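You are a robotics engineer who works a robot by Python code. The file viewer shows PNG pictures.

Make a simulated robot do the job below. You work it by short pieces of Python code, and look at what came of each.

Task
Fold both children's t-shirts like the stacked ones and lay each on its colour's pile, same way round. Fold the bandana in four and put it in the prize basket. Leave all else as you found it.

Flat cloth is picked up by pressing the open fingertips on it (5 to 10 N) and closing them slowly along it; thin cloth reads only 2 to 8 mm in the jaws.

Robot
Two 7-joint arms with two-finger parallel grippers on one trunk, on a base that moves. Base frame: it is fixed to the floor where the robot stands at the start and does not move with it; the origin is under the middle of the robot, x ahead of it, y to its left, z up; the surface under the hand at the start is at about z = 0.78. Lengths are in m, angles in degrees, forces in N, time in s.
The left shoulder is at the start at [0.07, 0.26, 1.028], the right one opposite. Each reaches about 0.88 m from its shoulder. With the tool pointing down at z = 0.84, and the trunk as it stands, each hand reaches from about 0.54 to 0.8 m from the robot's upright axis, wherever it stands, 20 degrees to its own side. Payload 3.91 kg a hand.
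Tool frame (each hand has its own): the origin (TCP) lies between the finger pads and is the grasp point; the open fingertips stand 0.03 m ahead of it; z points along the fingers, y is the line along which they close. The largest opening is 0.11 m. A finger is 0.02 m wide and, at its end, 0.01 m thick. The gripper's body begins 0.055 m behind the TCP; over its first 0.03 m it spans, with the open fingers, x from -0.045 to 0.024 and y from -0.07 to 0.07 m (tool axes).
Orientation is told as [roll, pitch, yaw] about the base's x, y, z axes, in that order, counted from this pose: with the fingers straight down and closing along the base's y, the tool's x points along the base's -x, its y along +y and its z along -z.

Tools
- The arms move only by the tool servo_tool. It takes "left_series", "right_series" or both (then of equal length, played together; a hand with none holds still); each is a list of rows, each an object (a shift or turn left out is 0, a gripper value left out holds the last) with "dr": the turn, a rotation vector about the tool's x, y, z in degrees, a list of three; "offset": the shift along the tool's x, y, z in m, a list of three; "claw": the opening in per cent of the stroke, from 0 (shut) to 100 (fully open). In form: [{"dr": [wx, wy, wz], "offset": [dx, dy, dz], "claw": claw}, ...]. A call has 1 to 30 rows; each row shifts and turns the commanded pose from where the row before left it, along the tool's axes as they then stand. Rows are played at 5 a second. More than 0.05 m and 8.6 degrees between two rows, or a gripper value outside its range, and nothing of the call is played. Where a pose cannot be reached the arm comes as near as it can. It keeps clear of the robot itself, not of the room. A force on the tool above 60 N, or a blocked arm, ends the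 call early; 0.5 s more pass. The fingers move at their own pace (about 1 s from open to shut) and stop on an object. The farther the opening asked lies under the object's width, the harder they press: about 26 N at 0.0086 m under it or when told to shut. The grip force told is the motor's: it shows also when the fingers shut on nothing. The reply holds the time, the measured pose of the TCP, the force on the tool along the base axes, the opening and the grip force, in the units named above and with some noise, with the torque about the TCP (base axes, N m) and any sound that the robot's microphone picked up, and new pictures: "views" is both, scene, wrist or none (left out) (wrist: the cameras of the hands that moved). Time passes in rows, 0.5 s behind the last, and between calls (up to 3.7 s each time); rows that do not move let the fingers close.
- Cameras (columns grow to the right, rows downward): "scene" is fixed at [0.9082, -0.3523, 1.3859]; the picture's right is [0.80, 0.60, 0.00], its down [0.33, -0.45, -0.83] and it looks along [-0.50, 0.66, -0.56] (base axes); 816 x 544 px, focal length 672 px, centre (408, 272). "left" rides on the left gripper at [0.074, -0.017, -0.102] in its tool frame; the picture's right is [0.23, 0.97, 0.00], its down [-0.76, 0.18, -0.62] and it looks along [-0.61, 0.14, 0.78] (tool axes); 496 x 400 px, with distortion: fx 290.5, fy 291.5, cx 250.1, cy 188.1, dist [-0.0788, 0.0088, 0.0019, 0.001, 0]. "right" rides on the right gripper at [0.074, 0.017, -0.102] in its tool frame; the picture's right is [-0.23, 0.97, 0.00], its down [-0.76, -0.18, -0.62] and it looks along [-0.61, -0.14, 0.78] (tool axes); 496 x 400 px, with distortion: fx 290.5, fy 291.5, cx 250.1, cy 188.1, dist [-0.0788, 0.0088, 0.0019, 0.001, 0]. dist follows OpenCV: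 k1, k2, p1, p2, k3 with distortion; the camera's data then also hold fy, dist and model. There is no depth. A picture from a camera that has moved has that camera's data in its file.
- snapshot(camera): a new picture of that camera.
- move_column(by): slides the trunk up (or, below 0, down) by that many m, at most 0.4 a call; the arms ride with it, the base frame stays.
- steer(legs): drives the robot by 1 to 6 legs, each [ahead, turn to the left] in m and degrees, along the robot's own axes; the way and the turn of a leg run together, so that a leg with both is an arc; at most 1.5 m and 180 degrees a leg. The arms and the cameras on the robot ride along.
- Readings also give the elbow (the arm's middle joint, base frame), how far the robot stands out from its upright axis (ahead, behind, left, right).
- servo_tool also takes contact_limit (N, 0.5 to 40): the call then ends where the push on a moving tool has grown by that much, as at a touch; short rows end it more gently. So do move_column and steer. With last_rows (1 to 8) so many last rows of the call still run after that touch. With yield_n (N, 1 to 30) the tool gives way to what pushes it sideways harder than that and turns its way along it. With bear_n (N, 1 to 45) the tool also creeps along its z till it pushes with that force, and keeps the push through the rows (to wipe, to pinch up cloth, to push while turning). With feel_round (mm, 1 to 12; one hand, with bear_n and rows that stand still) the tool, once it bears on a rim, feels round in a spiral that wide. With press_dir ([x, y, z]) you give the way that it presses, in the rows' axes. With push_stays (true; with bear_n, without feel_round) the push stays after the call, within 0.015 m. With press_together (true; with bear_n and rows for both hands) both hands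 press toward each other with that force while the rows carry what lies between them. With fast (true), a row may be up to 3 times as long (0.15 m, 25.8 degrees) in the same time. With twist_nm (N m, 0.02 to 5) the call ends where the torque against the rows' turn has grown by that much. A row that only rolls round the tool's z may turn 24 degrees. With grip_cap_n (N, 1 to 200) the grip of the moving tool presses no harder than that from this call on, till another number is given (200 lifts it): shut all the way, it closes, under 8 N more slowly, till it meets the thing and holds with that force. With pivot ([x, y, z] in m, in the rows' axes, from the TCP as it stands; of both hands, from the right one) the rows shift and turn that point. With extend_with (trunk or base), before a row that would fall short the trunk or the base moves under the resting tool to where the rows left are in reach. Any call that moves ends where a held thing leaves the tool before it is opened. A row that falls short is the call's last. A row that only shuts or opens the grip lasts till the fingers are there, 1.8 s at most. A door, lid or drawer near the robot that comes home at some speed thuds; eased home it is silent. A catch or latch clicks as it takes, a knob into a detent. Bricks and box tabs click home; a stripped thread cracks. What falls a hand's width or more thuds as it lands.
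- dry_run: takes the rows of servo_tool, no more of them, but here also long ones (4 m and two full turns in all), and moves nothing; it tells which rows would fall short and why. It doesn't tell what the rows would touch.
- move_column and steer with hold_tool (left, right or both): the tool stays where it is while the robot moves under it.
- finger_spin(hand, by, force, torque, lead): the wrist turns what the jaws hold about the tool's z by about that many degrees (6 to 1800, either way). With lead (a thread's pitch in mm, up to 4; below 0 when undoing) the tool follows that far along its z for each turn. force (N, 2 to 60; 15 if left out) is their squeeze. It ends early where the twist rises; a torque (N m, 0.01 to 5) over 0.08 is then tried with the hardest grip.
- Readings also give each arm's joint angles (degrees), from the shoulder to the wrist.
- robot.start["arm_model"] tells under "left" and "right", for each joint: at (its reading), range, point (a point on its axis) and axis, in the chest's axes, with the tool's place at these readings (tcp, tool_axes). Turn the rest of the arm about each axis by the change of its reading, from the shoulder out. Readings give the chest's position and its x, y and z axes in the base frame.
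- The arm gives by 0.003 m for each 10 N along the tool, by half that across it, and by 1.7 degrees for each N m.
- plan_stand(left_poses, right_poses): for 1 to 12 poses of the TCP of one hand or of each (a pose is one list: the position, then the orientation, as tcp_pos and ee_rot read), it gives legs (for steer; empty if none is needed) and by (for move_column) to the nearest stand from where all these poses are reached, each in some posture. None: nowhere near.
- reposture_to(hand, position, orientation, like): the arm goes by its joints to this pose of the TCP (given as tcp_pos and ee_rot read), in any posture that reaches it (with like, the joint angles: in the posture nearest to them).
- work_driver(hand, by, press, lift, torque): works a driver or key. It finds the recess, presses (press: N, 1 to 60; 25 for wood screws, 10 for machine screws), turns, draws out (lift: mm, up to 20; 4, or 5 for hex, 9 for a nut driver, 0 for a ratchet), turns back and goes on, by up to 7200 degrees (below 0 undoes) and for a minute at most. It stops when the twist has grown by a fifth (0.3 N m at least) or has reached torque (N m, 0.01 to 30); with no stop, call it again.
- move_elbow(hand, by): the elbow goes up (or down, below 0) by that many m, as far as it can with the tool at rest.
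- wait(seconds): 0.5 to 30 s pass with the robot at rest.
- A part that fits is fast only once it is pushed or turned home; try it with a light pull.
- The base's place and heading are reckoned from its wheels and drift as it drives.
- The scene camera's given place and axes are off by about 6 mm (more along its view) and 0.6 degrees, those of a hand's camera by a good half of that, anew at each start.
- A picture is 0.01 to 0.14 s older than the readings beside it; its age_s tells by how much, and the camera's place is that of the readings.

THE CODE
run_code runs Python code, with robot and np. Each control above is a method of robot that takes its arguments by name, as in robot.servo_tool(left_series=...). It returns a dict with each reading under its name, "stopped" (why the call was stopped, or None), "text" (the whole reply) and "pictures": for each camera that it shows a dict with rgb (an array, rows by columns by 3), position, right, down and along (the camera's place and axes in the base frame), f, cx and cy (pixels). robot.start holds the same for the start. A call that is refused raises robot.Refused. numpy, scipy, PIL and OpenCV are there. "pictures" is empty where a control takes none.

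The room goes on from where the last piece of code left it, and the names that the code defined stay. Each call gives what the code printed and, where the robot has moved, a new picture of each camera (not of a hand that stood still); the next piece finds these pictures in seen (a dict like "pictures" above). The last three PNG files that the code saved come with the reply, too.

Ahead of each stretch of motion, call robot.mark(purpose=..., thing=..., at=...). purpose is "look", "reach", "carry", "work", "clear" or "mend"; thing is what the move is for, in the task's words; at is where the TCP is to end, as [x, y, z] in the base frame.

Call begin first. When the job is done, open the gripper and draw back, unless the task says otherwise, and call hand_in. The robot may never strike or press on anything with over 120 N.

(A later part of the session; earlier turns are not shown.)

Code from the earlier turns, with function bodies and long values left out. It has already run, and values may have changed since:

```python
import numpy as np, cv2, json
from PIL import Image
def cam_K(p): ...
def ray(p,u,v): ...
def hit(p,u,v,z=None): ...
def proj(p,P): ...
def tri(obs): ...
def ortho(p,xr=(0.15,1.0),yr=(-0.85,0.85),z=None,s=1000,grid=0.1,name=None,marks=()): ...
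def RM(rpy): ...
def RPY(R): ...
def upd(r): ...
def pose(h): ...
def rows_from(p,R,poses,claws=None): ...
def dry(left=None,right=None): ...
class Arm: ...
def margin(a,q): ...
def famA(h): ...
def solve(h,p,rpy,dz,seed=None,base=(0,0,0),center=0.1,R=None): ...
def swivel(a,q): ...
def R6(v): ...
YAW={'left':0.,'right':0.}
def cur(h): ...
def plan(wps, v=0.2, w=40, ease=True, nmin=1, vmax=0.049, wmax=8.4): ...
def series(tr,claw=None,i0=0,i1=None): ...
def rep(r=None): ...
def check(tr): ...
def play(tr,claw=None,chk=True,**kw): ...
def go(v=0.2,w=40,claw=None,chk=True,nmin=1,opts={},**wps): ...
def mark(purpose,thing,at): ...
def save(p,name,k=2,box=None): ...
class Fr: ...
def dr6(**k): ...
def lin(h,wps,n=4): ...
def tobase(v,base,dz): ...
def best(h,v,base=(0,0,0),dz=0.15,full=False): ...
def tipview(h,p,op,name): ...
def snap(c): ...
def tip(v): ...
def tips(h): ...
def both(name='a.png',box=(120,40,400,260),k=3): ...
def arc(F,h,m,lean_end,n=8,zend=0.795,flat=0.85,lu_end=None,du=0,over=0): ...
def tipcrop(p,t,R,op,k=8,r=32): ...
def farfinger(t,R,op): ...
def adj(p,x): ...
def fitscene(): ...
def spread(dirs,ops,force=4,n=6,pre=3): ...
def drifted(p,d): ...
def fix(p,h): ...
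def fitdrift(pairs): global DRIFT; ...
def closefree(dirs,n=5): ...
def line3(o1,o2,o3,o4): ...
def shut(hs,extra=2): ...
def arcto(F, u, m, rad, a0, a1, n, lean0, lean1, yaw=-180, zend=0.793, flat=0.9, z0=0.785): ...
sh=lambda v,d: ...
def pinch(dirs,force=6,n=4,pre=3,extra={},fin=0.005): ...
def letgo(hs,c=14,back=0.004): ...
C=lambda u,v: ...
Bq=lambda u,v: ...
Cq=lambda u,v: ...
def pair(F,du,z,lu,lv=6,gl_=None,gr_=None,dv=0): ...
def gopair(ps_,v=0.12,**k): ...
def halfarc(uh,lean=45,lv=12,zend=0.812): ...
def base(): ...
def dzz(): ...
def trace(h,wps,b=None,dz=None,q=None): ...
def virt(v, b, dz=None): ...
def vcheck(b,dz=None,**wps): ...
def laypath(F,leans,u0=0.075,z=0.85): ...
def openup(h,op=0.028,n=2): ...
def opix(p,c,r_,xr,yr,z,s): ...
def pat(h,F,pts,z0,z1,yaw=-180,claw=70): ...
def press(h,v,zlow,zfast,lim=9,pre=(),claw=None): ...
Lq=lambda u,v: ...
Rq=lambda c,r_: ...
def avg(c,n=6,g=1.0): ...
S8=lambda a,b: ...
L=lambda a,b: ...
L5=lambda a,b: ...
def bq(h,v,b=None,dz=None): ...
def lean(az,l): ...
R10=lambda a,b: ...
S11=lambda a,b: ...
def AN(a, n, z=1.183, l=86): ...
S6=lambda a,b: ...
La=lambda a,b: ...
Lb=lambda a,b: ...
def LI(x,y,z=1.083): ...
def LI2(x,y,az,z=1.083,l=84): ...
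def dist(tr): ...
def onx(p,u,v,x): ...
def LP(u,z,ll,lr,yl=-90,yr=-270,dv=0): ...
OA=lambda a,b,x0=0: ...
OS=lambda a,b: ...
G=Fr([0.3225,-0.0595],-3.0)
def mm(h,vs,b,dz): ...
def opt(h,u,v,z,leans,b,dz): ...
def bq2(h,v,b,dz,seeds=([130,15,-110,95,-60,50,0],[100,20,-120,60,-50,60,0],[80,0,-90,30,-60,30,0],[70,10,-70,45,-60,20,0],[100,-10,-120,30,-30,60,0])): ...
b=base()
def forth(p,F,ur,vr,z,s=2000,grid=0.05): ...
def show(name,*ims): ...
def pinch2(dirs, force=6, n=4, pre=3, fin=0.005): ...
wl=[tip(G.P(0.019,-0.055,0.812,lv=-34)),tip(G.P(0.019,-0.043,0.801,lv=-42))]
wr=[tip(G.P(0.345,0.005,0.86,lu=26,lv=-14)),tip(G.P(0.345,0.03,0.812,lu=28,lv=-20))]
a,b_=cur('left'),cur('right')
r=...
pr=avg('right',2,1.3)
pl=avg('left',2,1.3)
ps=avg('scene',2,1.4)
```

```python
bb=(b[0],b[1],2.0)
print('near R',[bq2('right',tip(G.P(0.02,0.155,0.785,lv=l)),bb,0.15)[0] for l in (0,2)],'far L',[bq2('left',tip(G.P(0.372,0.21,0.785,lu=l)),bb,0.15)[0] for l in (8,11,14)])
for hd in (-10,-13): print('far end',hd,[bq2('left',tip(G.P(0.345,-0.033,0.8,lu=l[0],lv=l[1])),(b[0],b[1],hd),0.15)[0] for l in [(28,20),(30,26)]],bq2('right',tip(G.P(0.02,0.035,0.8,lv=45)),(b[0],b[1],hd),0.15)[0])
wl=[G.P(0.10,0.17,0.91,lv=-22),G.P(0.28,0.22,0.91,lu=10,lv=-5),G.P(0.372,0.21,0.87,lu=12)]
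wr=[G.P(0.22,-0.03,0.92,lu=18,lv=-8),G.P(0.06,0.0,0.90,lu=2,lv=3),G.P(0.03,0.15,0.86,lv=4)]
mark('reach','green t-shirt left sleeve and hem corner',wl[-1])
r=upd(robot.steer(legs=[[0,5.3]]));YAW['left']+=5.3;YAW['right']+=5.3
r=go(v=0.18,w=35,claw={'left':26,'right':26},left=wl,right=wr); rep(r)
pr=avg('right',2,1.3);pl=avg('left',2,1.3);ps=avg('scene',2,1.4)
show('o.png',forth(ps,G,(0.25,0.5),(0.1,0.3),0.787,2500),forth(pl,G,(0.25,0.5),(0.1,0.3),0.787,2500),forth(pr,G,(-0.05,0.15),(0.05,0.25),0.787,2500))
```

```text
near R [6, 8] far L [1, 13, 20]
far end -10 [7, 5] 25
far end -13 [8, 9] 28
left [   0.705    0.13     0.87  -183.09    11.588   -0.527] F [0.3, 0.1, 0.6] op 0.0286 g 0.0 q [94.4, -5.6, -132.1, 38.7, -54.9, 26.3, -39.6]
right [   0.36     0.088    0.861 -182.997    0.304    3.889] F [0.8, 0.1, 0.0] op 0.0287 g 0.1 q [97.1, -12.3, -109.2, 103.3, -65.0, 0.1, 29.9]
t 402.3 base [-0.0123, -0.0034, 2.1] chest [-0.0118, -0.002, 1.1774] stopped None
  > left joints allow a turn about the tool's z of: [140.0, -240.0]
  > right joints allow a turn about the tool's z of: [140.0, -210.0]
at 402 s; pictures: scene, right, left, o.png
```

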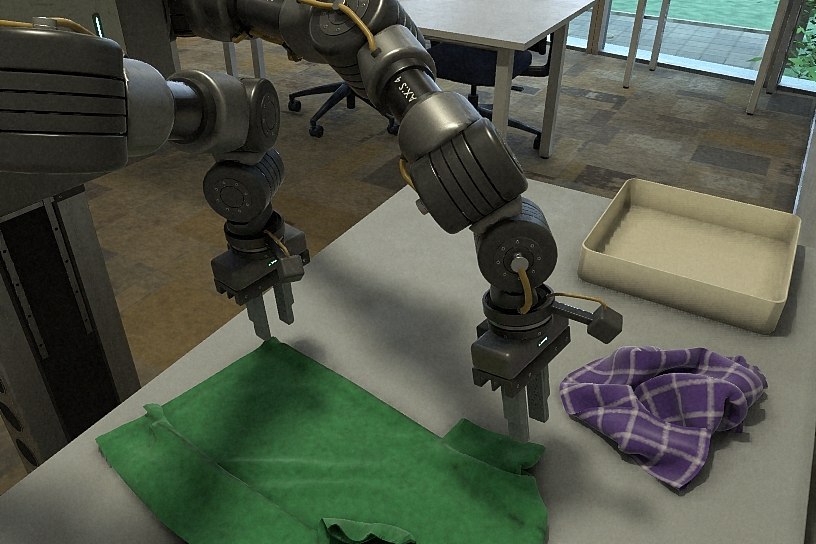

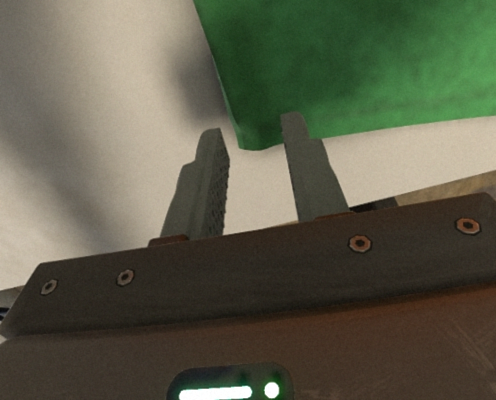

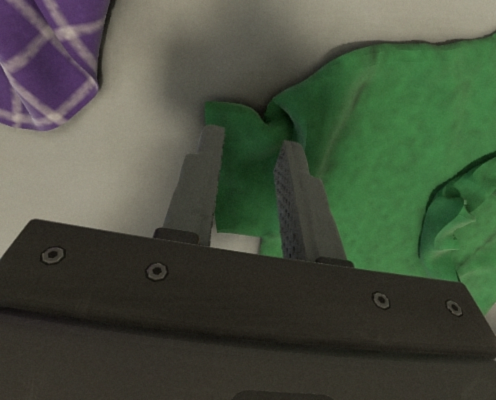

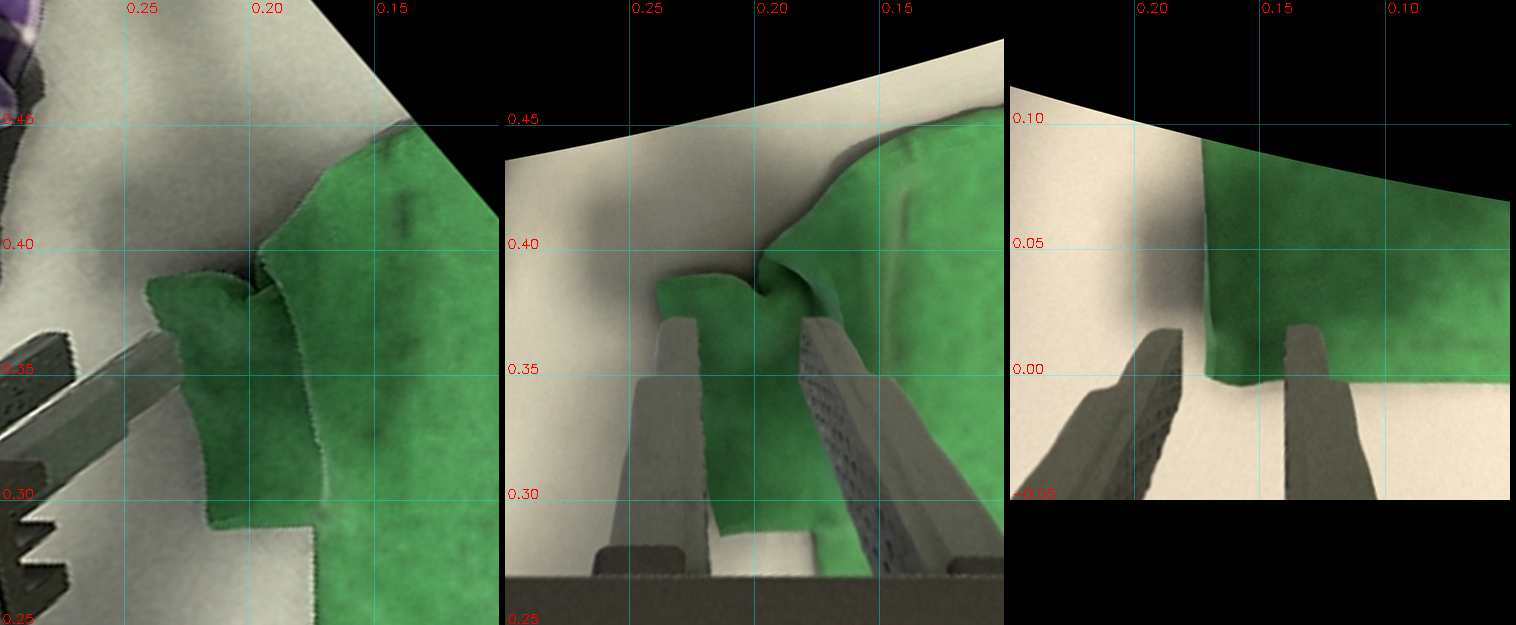

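```python
gl=G.P(0.374,0.2215,0.790,lu=11);gr=G.P(0.018,0.171-0.0143,0.789,lv=1)
r=go(v=0.09,w=20,left=[tip(sh(gl,[0,0,0.022])),tip(gl)],right=[tip(sh(gr,[0,0,0.02])),tip(gr)])
r=pinch2({'left':-G.v,'right':-G.v},pre=4); rep(r)
print(np.round(G.inv(tips('left')),3),np.round(G.inv(tips('right')),3))
mark('work','green t-shirt left side',G.P(0.345,-0.04,0.82))
wl=[tip(G.P(0.358,0.236,0.812,lu=13)),tip(G.P(0.345,0.228,0.862,lu=16)),tip(G.P(0.345,0.185,0.905,lu=20,lv=4))]
wr=[tip(G.P(0.018,0.145,0.795,lv=5)),tip(G.P(0.016,0.142,0.808,lv=12)),tip(G.P(0.014,0.135,0.82,lv=20))]
r=go(v=0.09,w=20,left=wl,right=wr); rep(r)
pr=avg('right',1,1.3);pl=avg('left',1,1.3);ps=avg('scene',1,1.5); save(ps,'s.png',3.5,(180,270,600,544))
show('b.png',np.array(Image.fromarray(pl['rgb'][:260,100:400]).resize((900,780))),np.array(Image.fromarray(pr['rgb'][:260,100:400]).resize((900,780))))
```

```text
left [   0.704    0.131    0.813 -182.88    11.595   -0.386] F [0.3, 1.3, 6.4] op 0.0046 g 4.0 q [87.2, -8.1, -135.5, 30.9, -51.1, 27.0, -40.3]
right [   0.347    0.084    0.813 -182.903   -0.124    1.508] F [1.1, 1.7, 5.0] op 0.0048 g 3.6 q [91.8, -14.7, -113.7, 100.3, -64.5, -3.1, 29.0]
t 406.1 base [-0.0123, -0.0034, 2.1] chest [-0.0128, -0.002, 1.1774] stopped None
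  > left joints allow a turn about the tool's z of: [140.0, -40.0]
  > right joints allow a turn about the tool's z of: [150.0, -210.0]
[0.377 0.21 ] [0.017 0.145]
left [   0.667    0.106    0.93  -182.826   19.776    2.775] F [0.7, -0.2, 0.6] op 0.0029 g 25.8 q [102.0, 2.1, -117.1, 66.3, -63.6, 2.4, -28.3]
right [   0.344    0.065    0.846 -183.017    0.919   19.378] F [0.3, 0.3, 0.0] op 0.0044 g 2.9 q [90.6, 0.5, -109.5, 117.3, -54.7, -17.5, 26.4]
t 408.6 base [-0.0123, -0.0034, 2.1] chest [-0.0116, -0.0018, 1.1791] stopped None
  > left joints allow a turn about the tool's z of: [160.0, -210.0]
  > right joints allow a turn about the tool's z of: [150.0, -200.0]
at 409 s; pictures: scene, right, left, s.png, b.png
```

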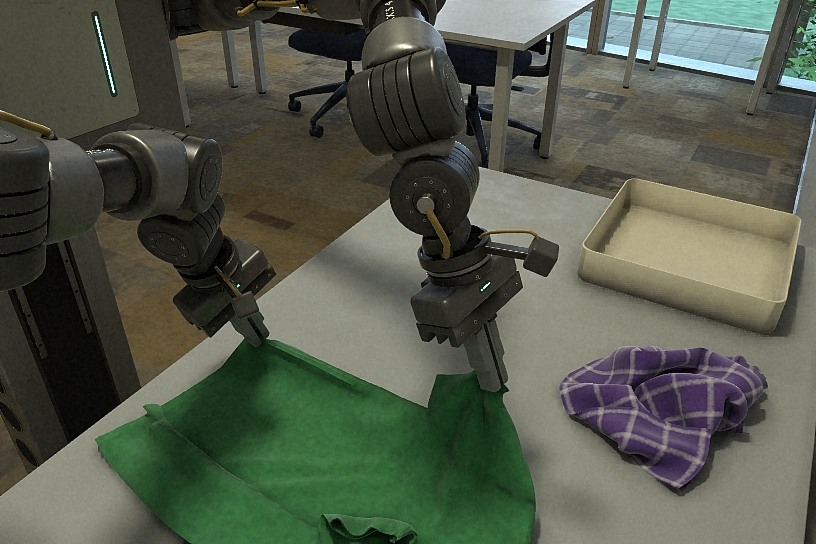

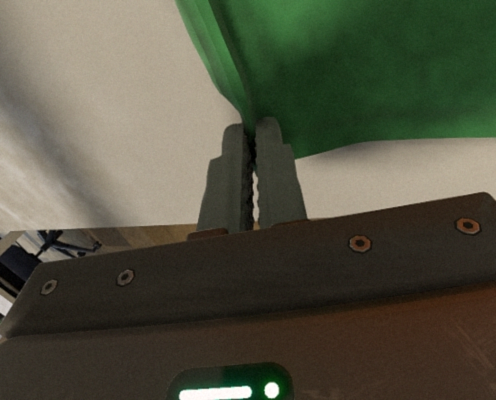

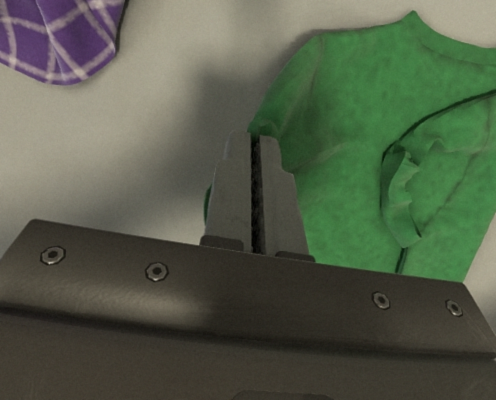

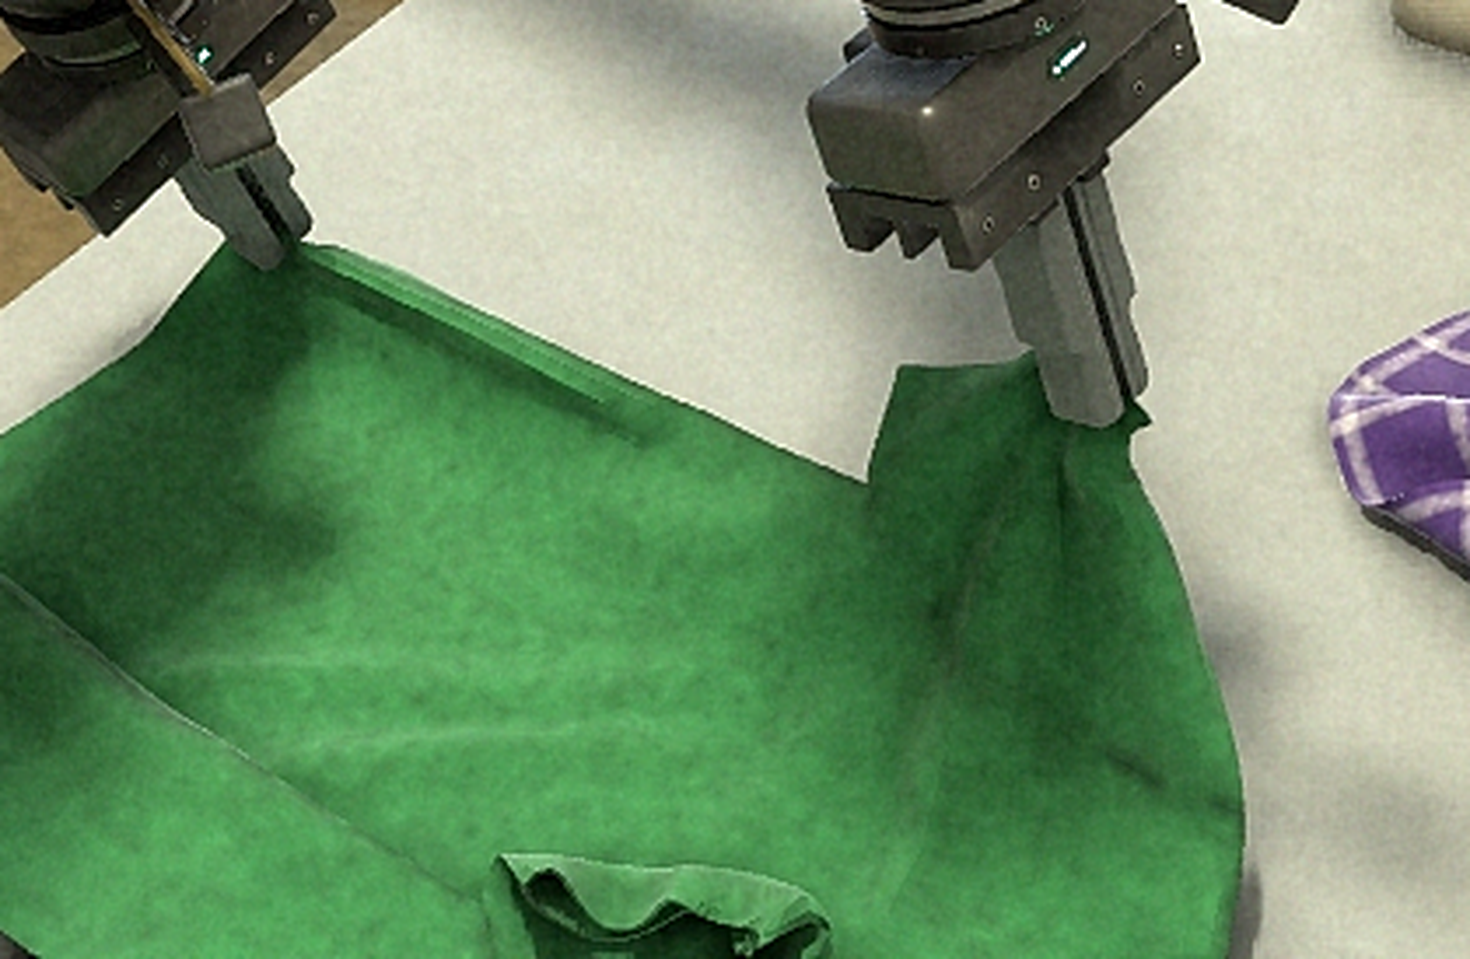

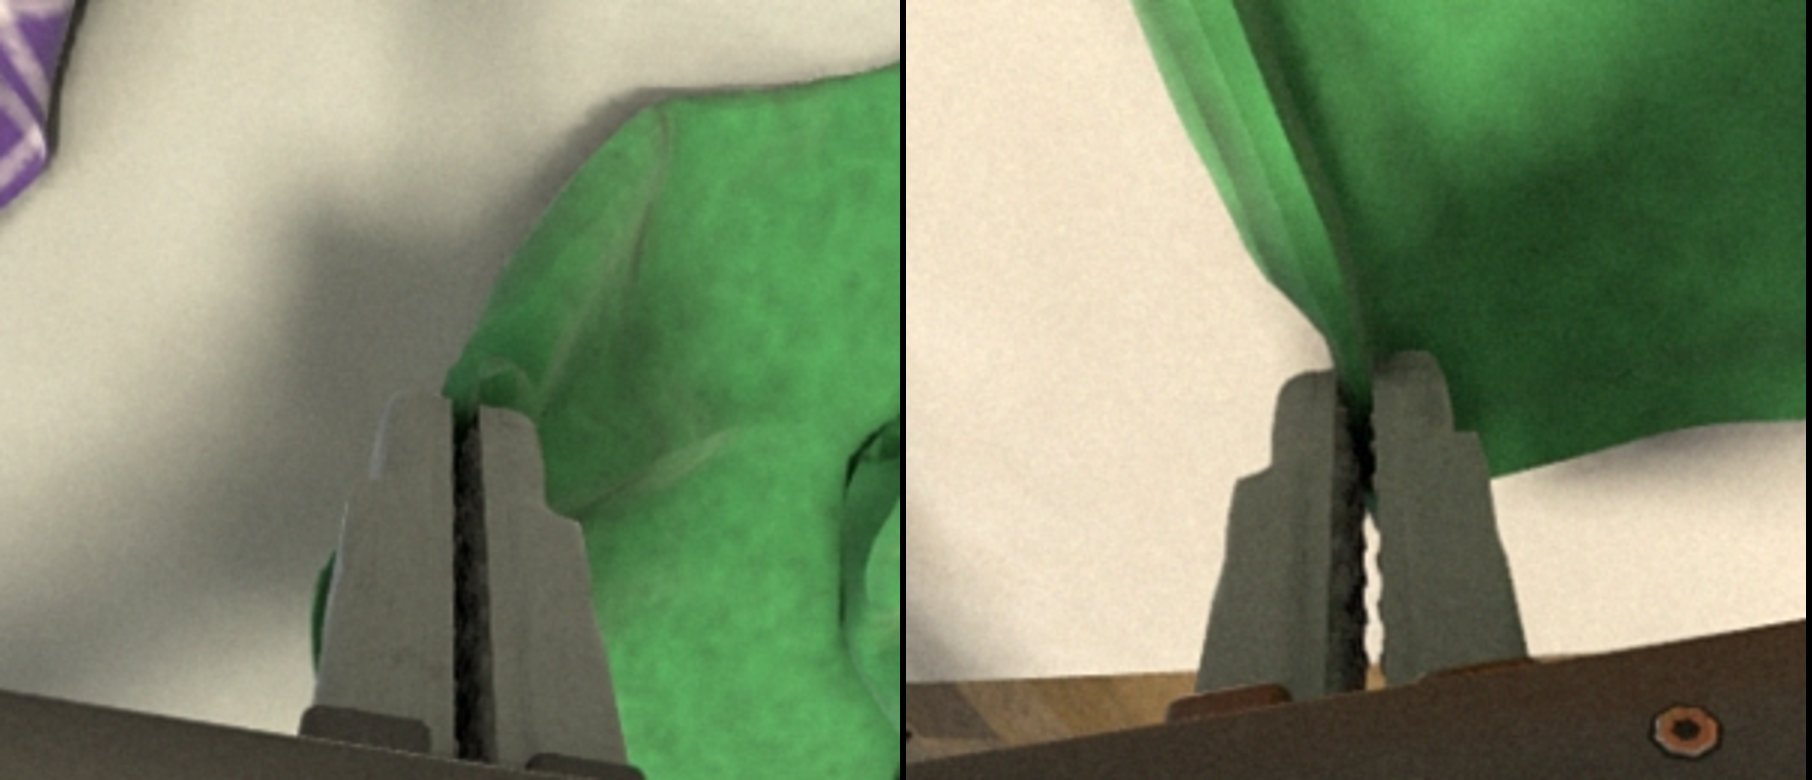

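```python
r=upd(robot.steer(legs=[[0,-12.8]]));YAW['left']-=12.8;YAW['right']-=12.8
print(base(),np.round(G.inv(tips('left')),3),np.round(G.inv(tips('right')),3))
wr=[tip(G.P(0.018,0.048,0.814,lv=34)),tip(G.P(0.018,0.038,0.802,lv=43))]
wl=[tip(G.P(0.345,-0.008,0.865,lu=26,lv=13)),tip(G.P(0.345,-0.036,0.82,lu=28,lv=20))]
r=go(v=0.08,w=20,left=wl,right=wr); rep(r)
pr=avg('right',2,1.3);pl=avg('left',2,1.3);ps=avg('scene',2,1.4); save(ps,'s.png',2.5,(0,250,580,544))
show('o.png',forth(ps,G,(-0.05,0.5),(-0.16,0.2),0.79,1700),forth(pl,G,(-0.05,0.5),(-0.16,0.2),0.79,1700),forth(pr,G,(-0.05,0.5),(-0.1,0.16),0.79,1700))
```

```text
[-0.0114, -0.001, -11.2] [0.36  0.027] [0.027 0.052]
left [   0.65    -0.123    0.844 -183.254   29.247   18.622] F [0.6, -1.8, 1.4] op 0.0027 g 25.8 q [76.9, -23.1, -75.6, 14.8, -71.2, -55.4, -54.7]
right [   0.341   -0.044    0.824 -182.861    2.256   42.941] F [0.8, 0.6, -0.5] op 0.0043 g 2.5 q [75.3, 22.5, -107.9, 119.2, -30.8, -15.4, -17.9]
t 413.7 base [-0.0114, -0.001, -11.2] chest [-0.0116, -0.0024, 1.1787] stopped None
  > left joints allow a turn about the tool's z of: [120.0, -340.0]
  > right joints allow a turn about the tool's z of: [190.0, -160.0]
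at 414 s; pictures: scene, right, left, s.png, o.png
```

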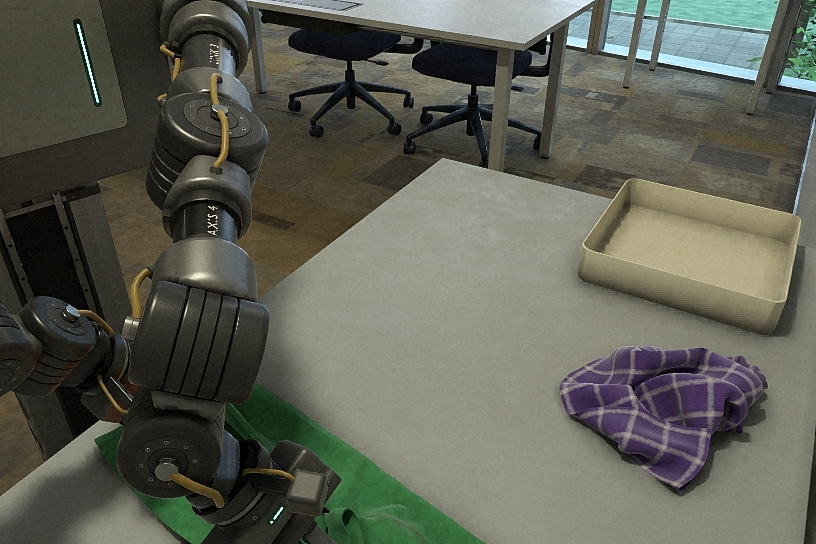

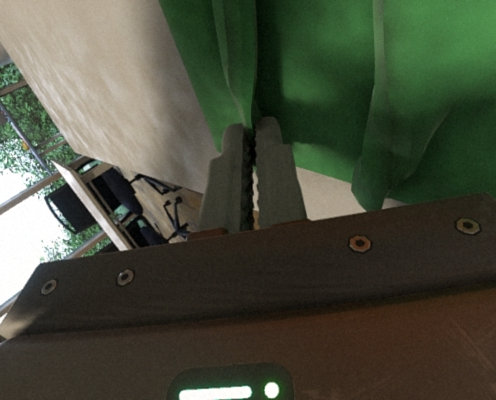

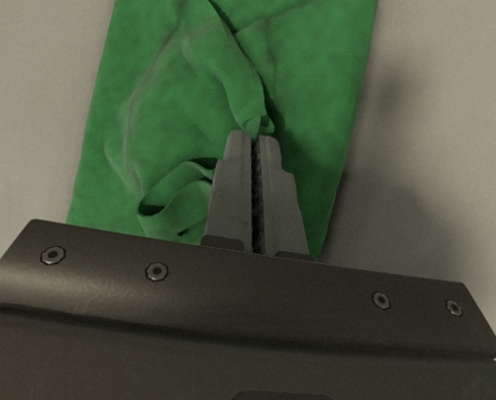

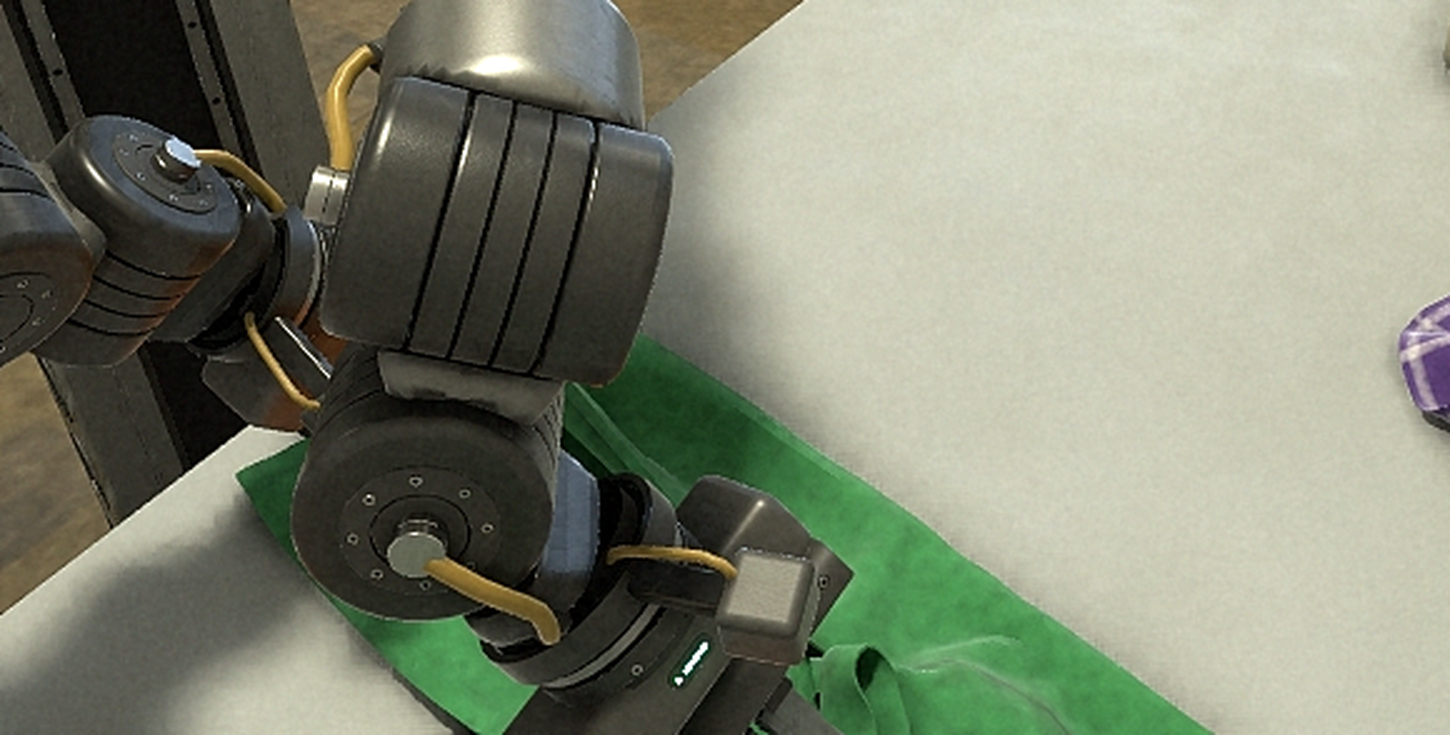

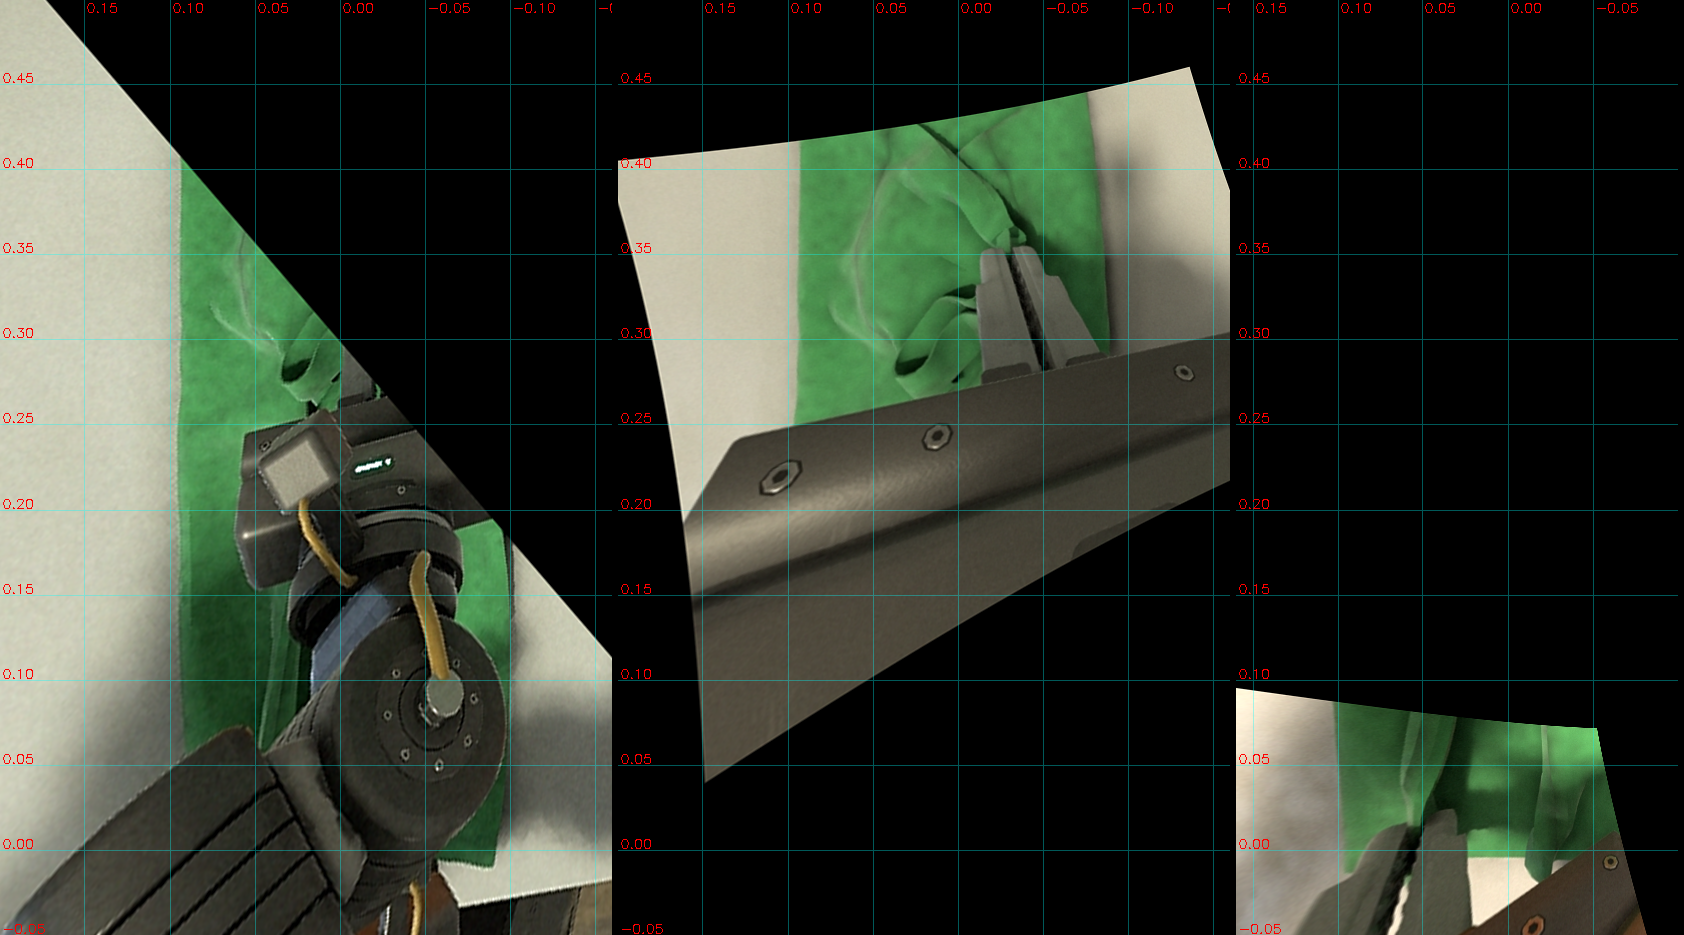

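```python
r=go(v=0.05,w=20,right=[tip(G.P(0.018,0.034,0.798,lv=45))],left=[tip(G.P(0.345,-0.024,0.806,lu=30,lv=20))],nmin=2)
mark('clear','green t-shirt',G.P(0.3,0.0,0.9))
r=letgo(['left','right'],c=15)
a,b_=cur('right'),cur('left')
r=go(v=0.1,right=[sh(a,-0.025*R6(a)[:,2]),sh(a,-0.05*R6(a)[:,2]+[0,0,0.04])],left=[sh(b_,-0.02*R6(b_)[:,2]+[0,0,0.003]),G.P(0.34,0.02,0.93,lu=30,lv=5)]); rep(r)
pr=avg('right',2,1.3);pl=avg('left',2,1.3);ps=avg('scene',2,1.4); save(ps,'s.png',2.5,(0,250,580,544))
show('o.png',forth(ps,G,(-0.05,0.52),(-0.16,0.2),0.79,1700),forth(pl,G,(-0.05,0.52),(-0.16,0.2),0.79,1700),forth(pr,G,(-0.05,0.52),(-0.1,0.16),0.79,1700))
```

```text
left [   0.663   -0.057    0.93  -182.889   30.044    3.303] F [0.3, -1.2, 1.5] op 0.0168 g 0.1 q [52.0, -15.6, -1.4, 69.1, -79.5, -112.8, -87.5]
right [   0.34    -0.086    0.898 -183.041    2.266   44.743] F [0.5, -0.1, -0.5] op 0.0163 g 0.1 q [84.7, 30.7, -105.7, 128.3, -32.6, -9.5, -11.5]
t 418.6 base [-0.0114, -0.001, -11.2] chest [-0.0116, -0.0024, 1.1789] stopped None
  > left joints allow a turn about the tool's z of: [80.0, -70.0]
  > right joints allow a turn about the tool's z of: [180.0, -160.0]
at 419 s; pictures: scene, right, left, s.png, o.png
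```

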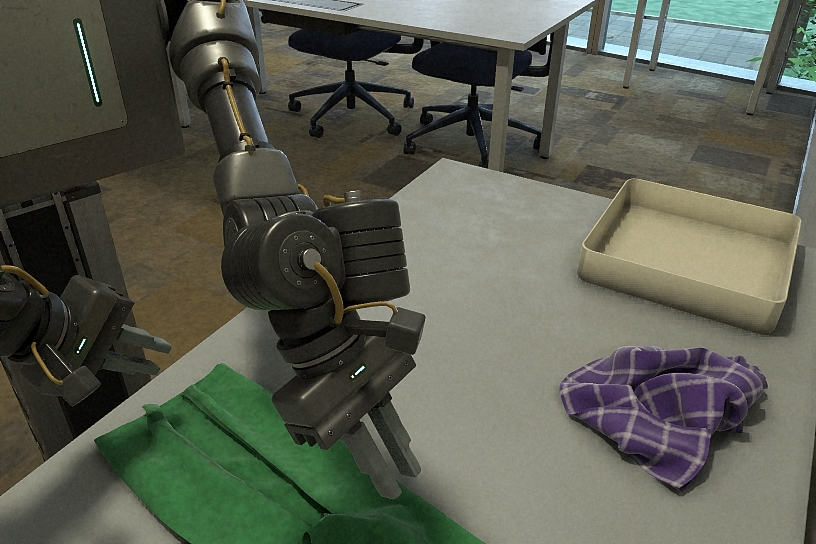

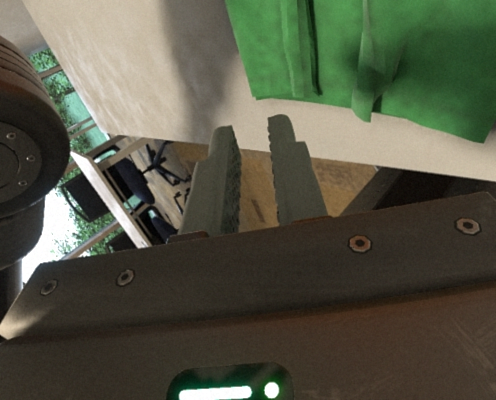

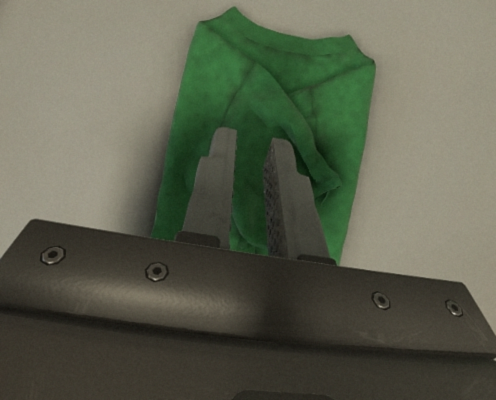

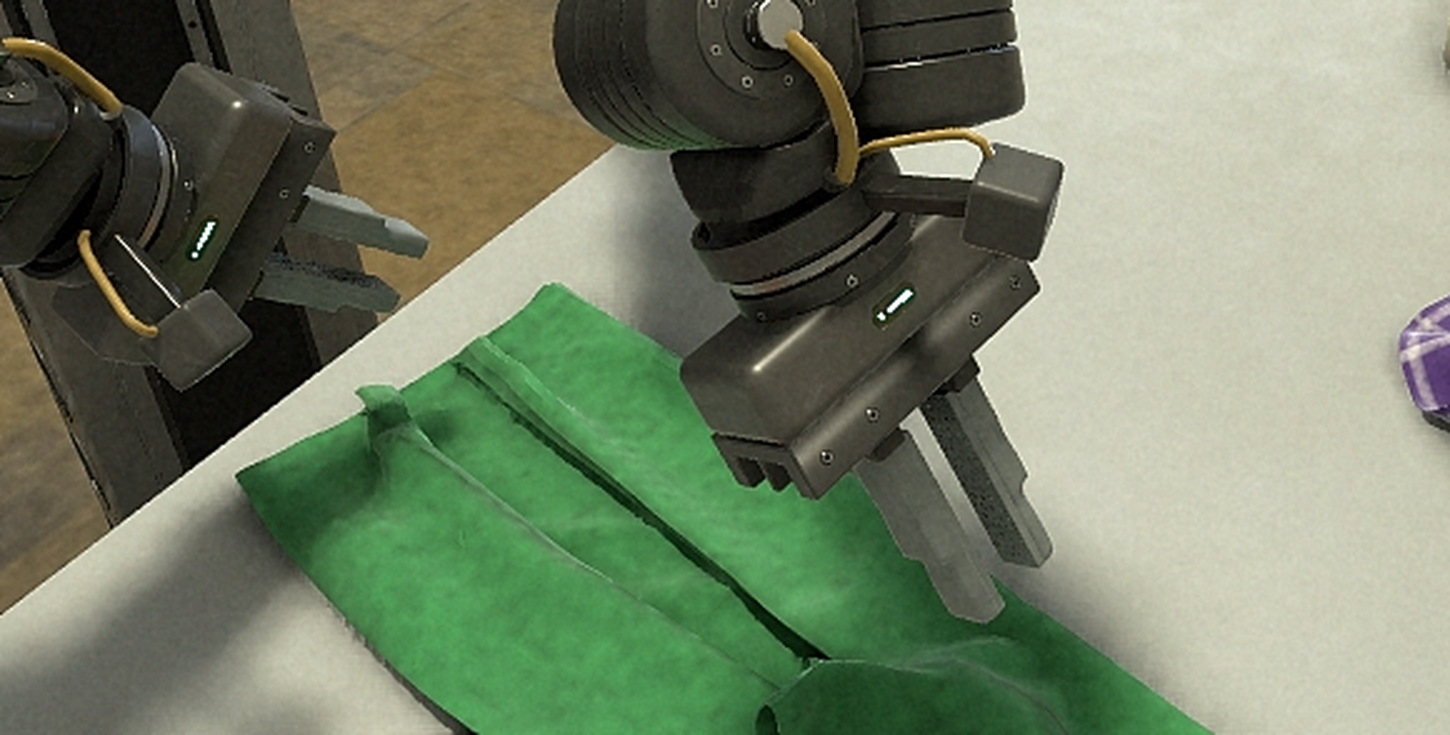

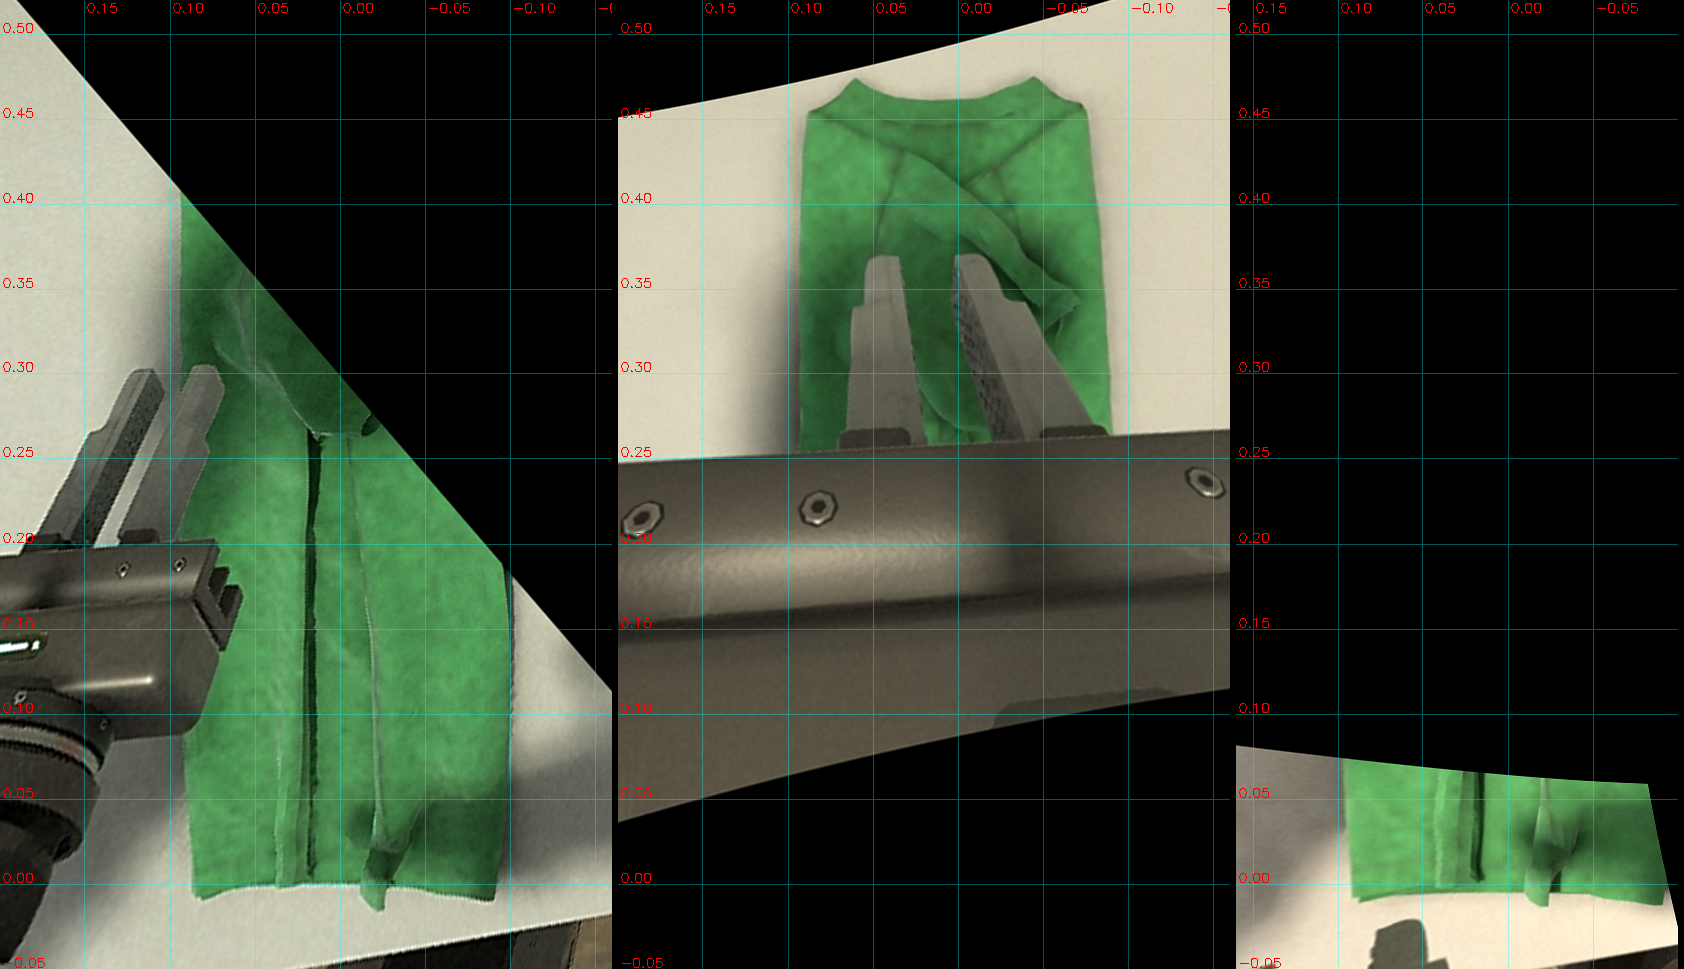

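```python
for bx in (0.083,0.10):
  bb=(bx,-0.014,-4.2)
  for dz in (0.15,):
    print(bx,dz,'pinch',[(lu,bq2('left',tip(G.P(0.445,0.068,0.785,yaw=-90,lu=lu,lv=-8)),bb,dz)[0],bq2('right',tip(G.P(0.445,-0.055,0.785,yaw=-270,lu=lu,lv=8)),bb,dz)[0]) for lu in (0,3,6)])
    print('  top',[(lu,bq2('left',tip(G.P(0.43,0.068,1.01,yaw=-90,lu=lu,lv=-10)),bb,dz)[0],bq2('right',tip(G.P(0.43,-0.055,1.01,yaw=-270,lu=lu,lv=10)),bb,dz)[0]) for lu in (15,25)])
    print('  end',[(u,bq2('left',tip(G.P(u,0.068,0.805,yaw=-90,lu=45,lv=-12)),bb,dz)[0],bq2('right',tip(G.P(u,-0.055,0.805,yaw=-270,lu=45,lv=12)),bb,dz)[0]) for u in (0.16,0.19,0.22,0.25)])
# column and chest against the table edge
for uv in [(100,190),(145,385),(180,150)]:
    r_=ray(ps,*uv);print(uv,[(ps['position']+r_*(y-ps['position'][1])/r_[1]).round(3) for y in (0.05,0.1,0.2)])
```

```text
0.083 0.15 pinch [(0, 1, 2), (3, 12, 14), (6, 17, 20)]
  top [(15, 23, 23), (25, 23, 24)]
  end [(0.16, 10, 7), (0.19, 14, 11), (0.22, 18, 15), (0.25, 22, 19)]
0.1 0.15 pinch [(0, 13, 16), (3, 17, 21), (6, 21, 24)]
  top [(15, 23, 23), (25, 23, 24)]
  end [(0.16, 9, 5), (0.19, 12, 8), (0.22, 15, 12), (0.25, 19, 16)]
(100, 190) [array([0.073, 0.05 , 0.954]), array([-0.032,  0.1  ,  0.901]), array([-0.241,  0.2  ,  0.794])]
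(145, 385) [array([0.038, 0.05 , 0.567]), array([-0.07 ,  0.1  ,  0.466]), array([-0.288,  0.2  ,  0.263])]
(180, 150) [array([0.284, 0.05 , 1.071]), array([0.206, 0.1  , 1.033]), array([0.05 , 0.2  , 0.955])]
at 419 s; pictures: none, as the robot has not moved
```

```python
mark('reach','green t-shirt shoulders',G.P(0.445,0.068,0.815))
r=upd(robot.steer(legs=[[0.102,7]]));YAW['left']+=7;YAW['right']+=7;print(base(),r['stopped'])
P0=G.P(0.435,0.085,0.915,yaw=-90,lu=12,lv=-8);m,q=bq2('left',P0,base(),dzz());print(m,q)
r=upd(robot.reposture_to(hand='left',position=P0[:3].tolist(),orientation=[float(x) for x in RPY(R6(P0))],like=[100,5,-120,55,-55,25,50]));YAW['left']=P0[3]
pl0=avg('left',2,1.3)
wr=[G.P(0.28,-0.09,0.91,yaw=-225,lu=8,lv=22),G.P(0.44,-0.068,0.875,yaw=-270,lu=7,lv=8)]
wl=[G.P(0.437,0.084,0.905,yaw=-90,lu=11,lv=-8),G.P(0.44,0.08,0.875,yaw=-90,lu=7,lv=-8)]
r=go(v=0.17,w=45,claw={'left':27,'right':27},left=wl,right=wr); rep(r)
pr=avg('right',3,1.3);pl=avg('left',3,1.3);ps=avg('scene',2,1.4)
show('o.png',forth(pl0,G,(0.3,0.52),(-0.13,0.14),0.79,2300),forth(pl,G,(0.3,0.52),(-0.13,0.14),0.79,2300),forth(pr,G,(0.3,0.52),(-0.13,0.14),0.79,2300))
```

```text
[0.0829, -0.0162, -3.9] None
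23 [98, 4, -113, 61, -61, 11, 62]
left [  0.766  -0.004   0.876 -93.309   6.586  -8.314] F [0.1, 0.3, 0.5] op 0.0298 g 0.1 q [93.8, -0.7, -115.4, 50.2, -61.2, 17.7, 57.1]
right [   0.758   -0.151    0.875 -272.803    7.441    7.766] F [0.9, -0.2, -0.3] op 0.0292 g 0.1 q [92.8, 3.6, -111.4, 51.8, -63.6, 15.0, 51.4]
t 427.4 base [0.0829, -0.0162, -3.9] chest [0.0884, -0.0161, 1.179] stopped None
  > left joints allow a turn about the tool's z of: [250.0, -140.0]
  > right joints allow a turn about the tool's z of: [140.0, -250.0]
at 427 s; pictures: scene, right, left, o.png
```

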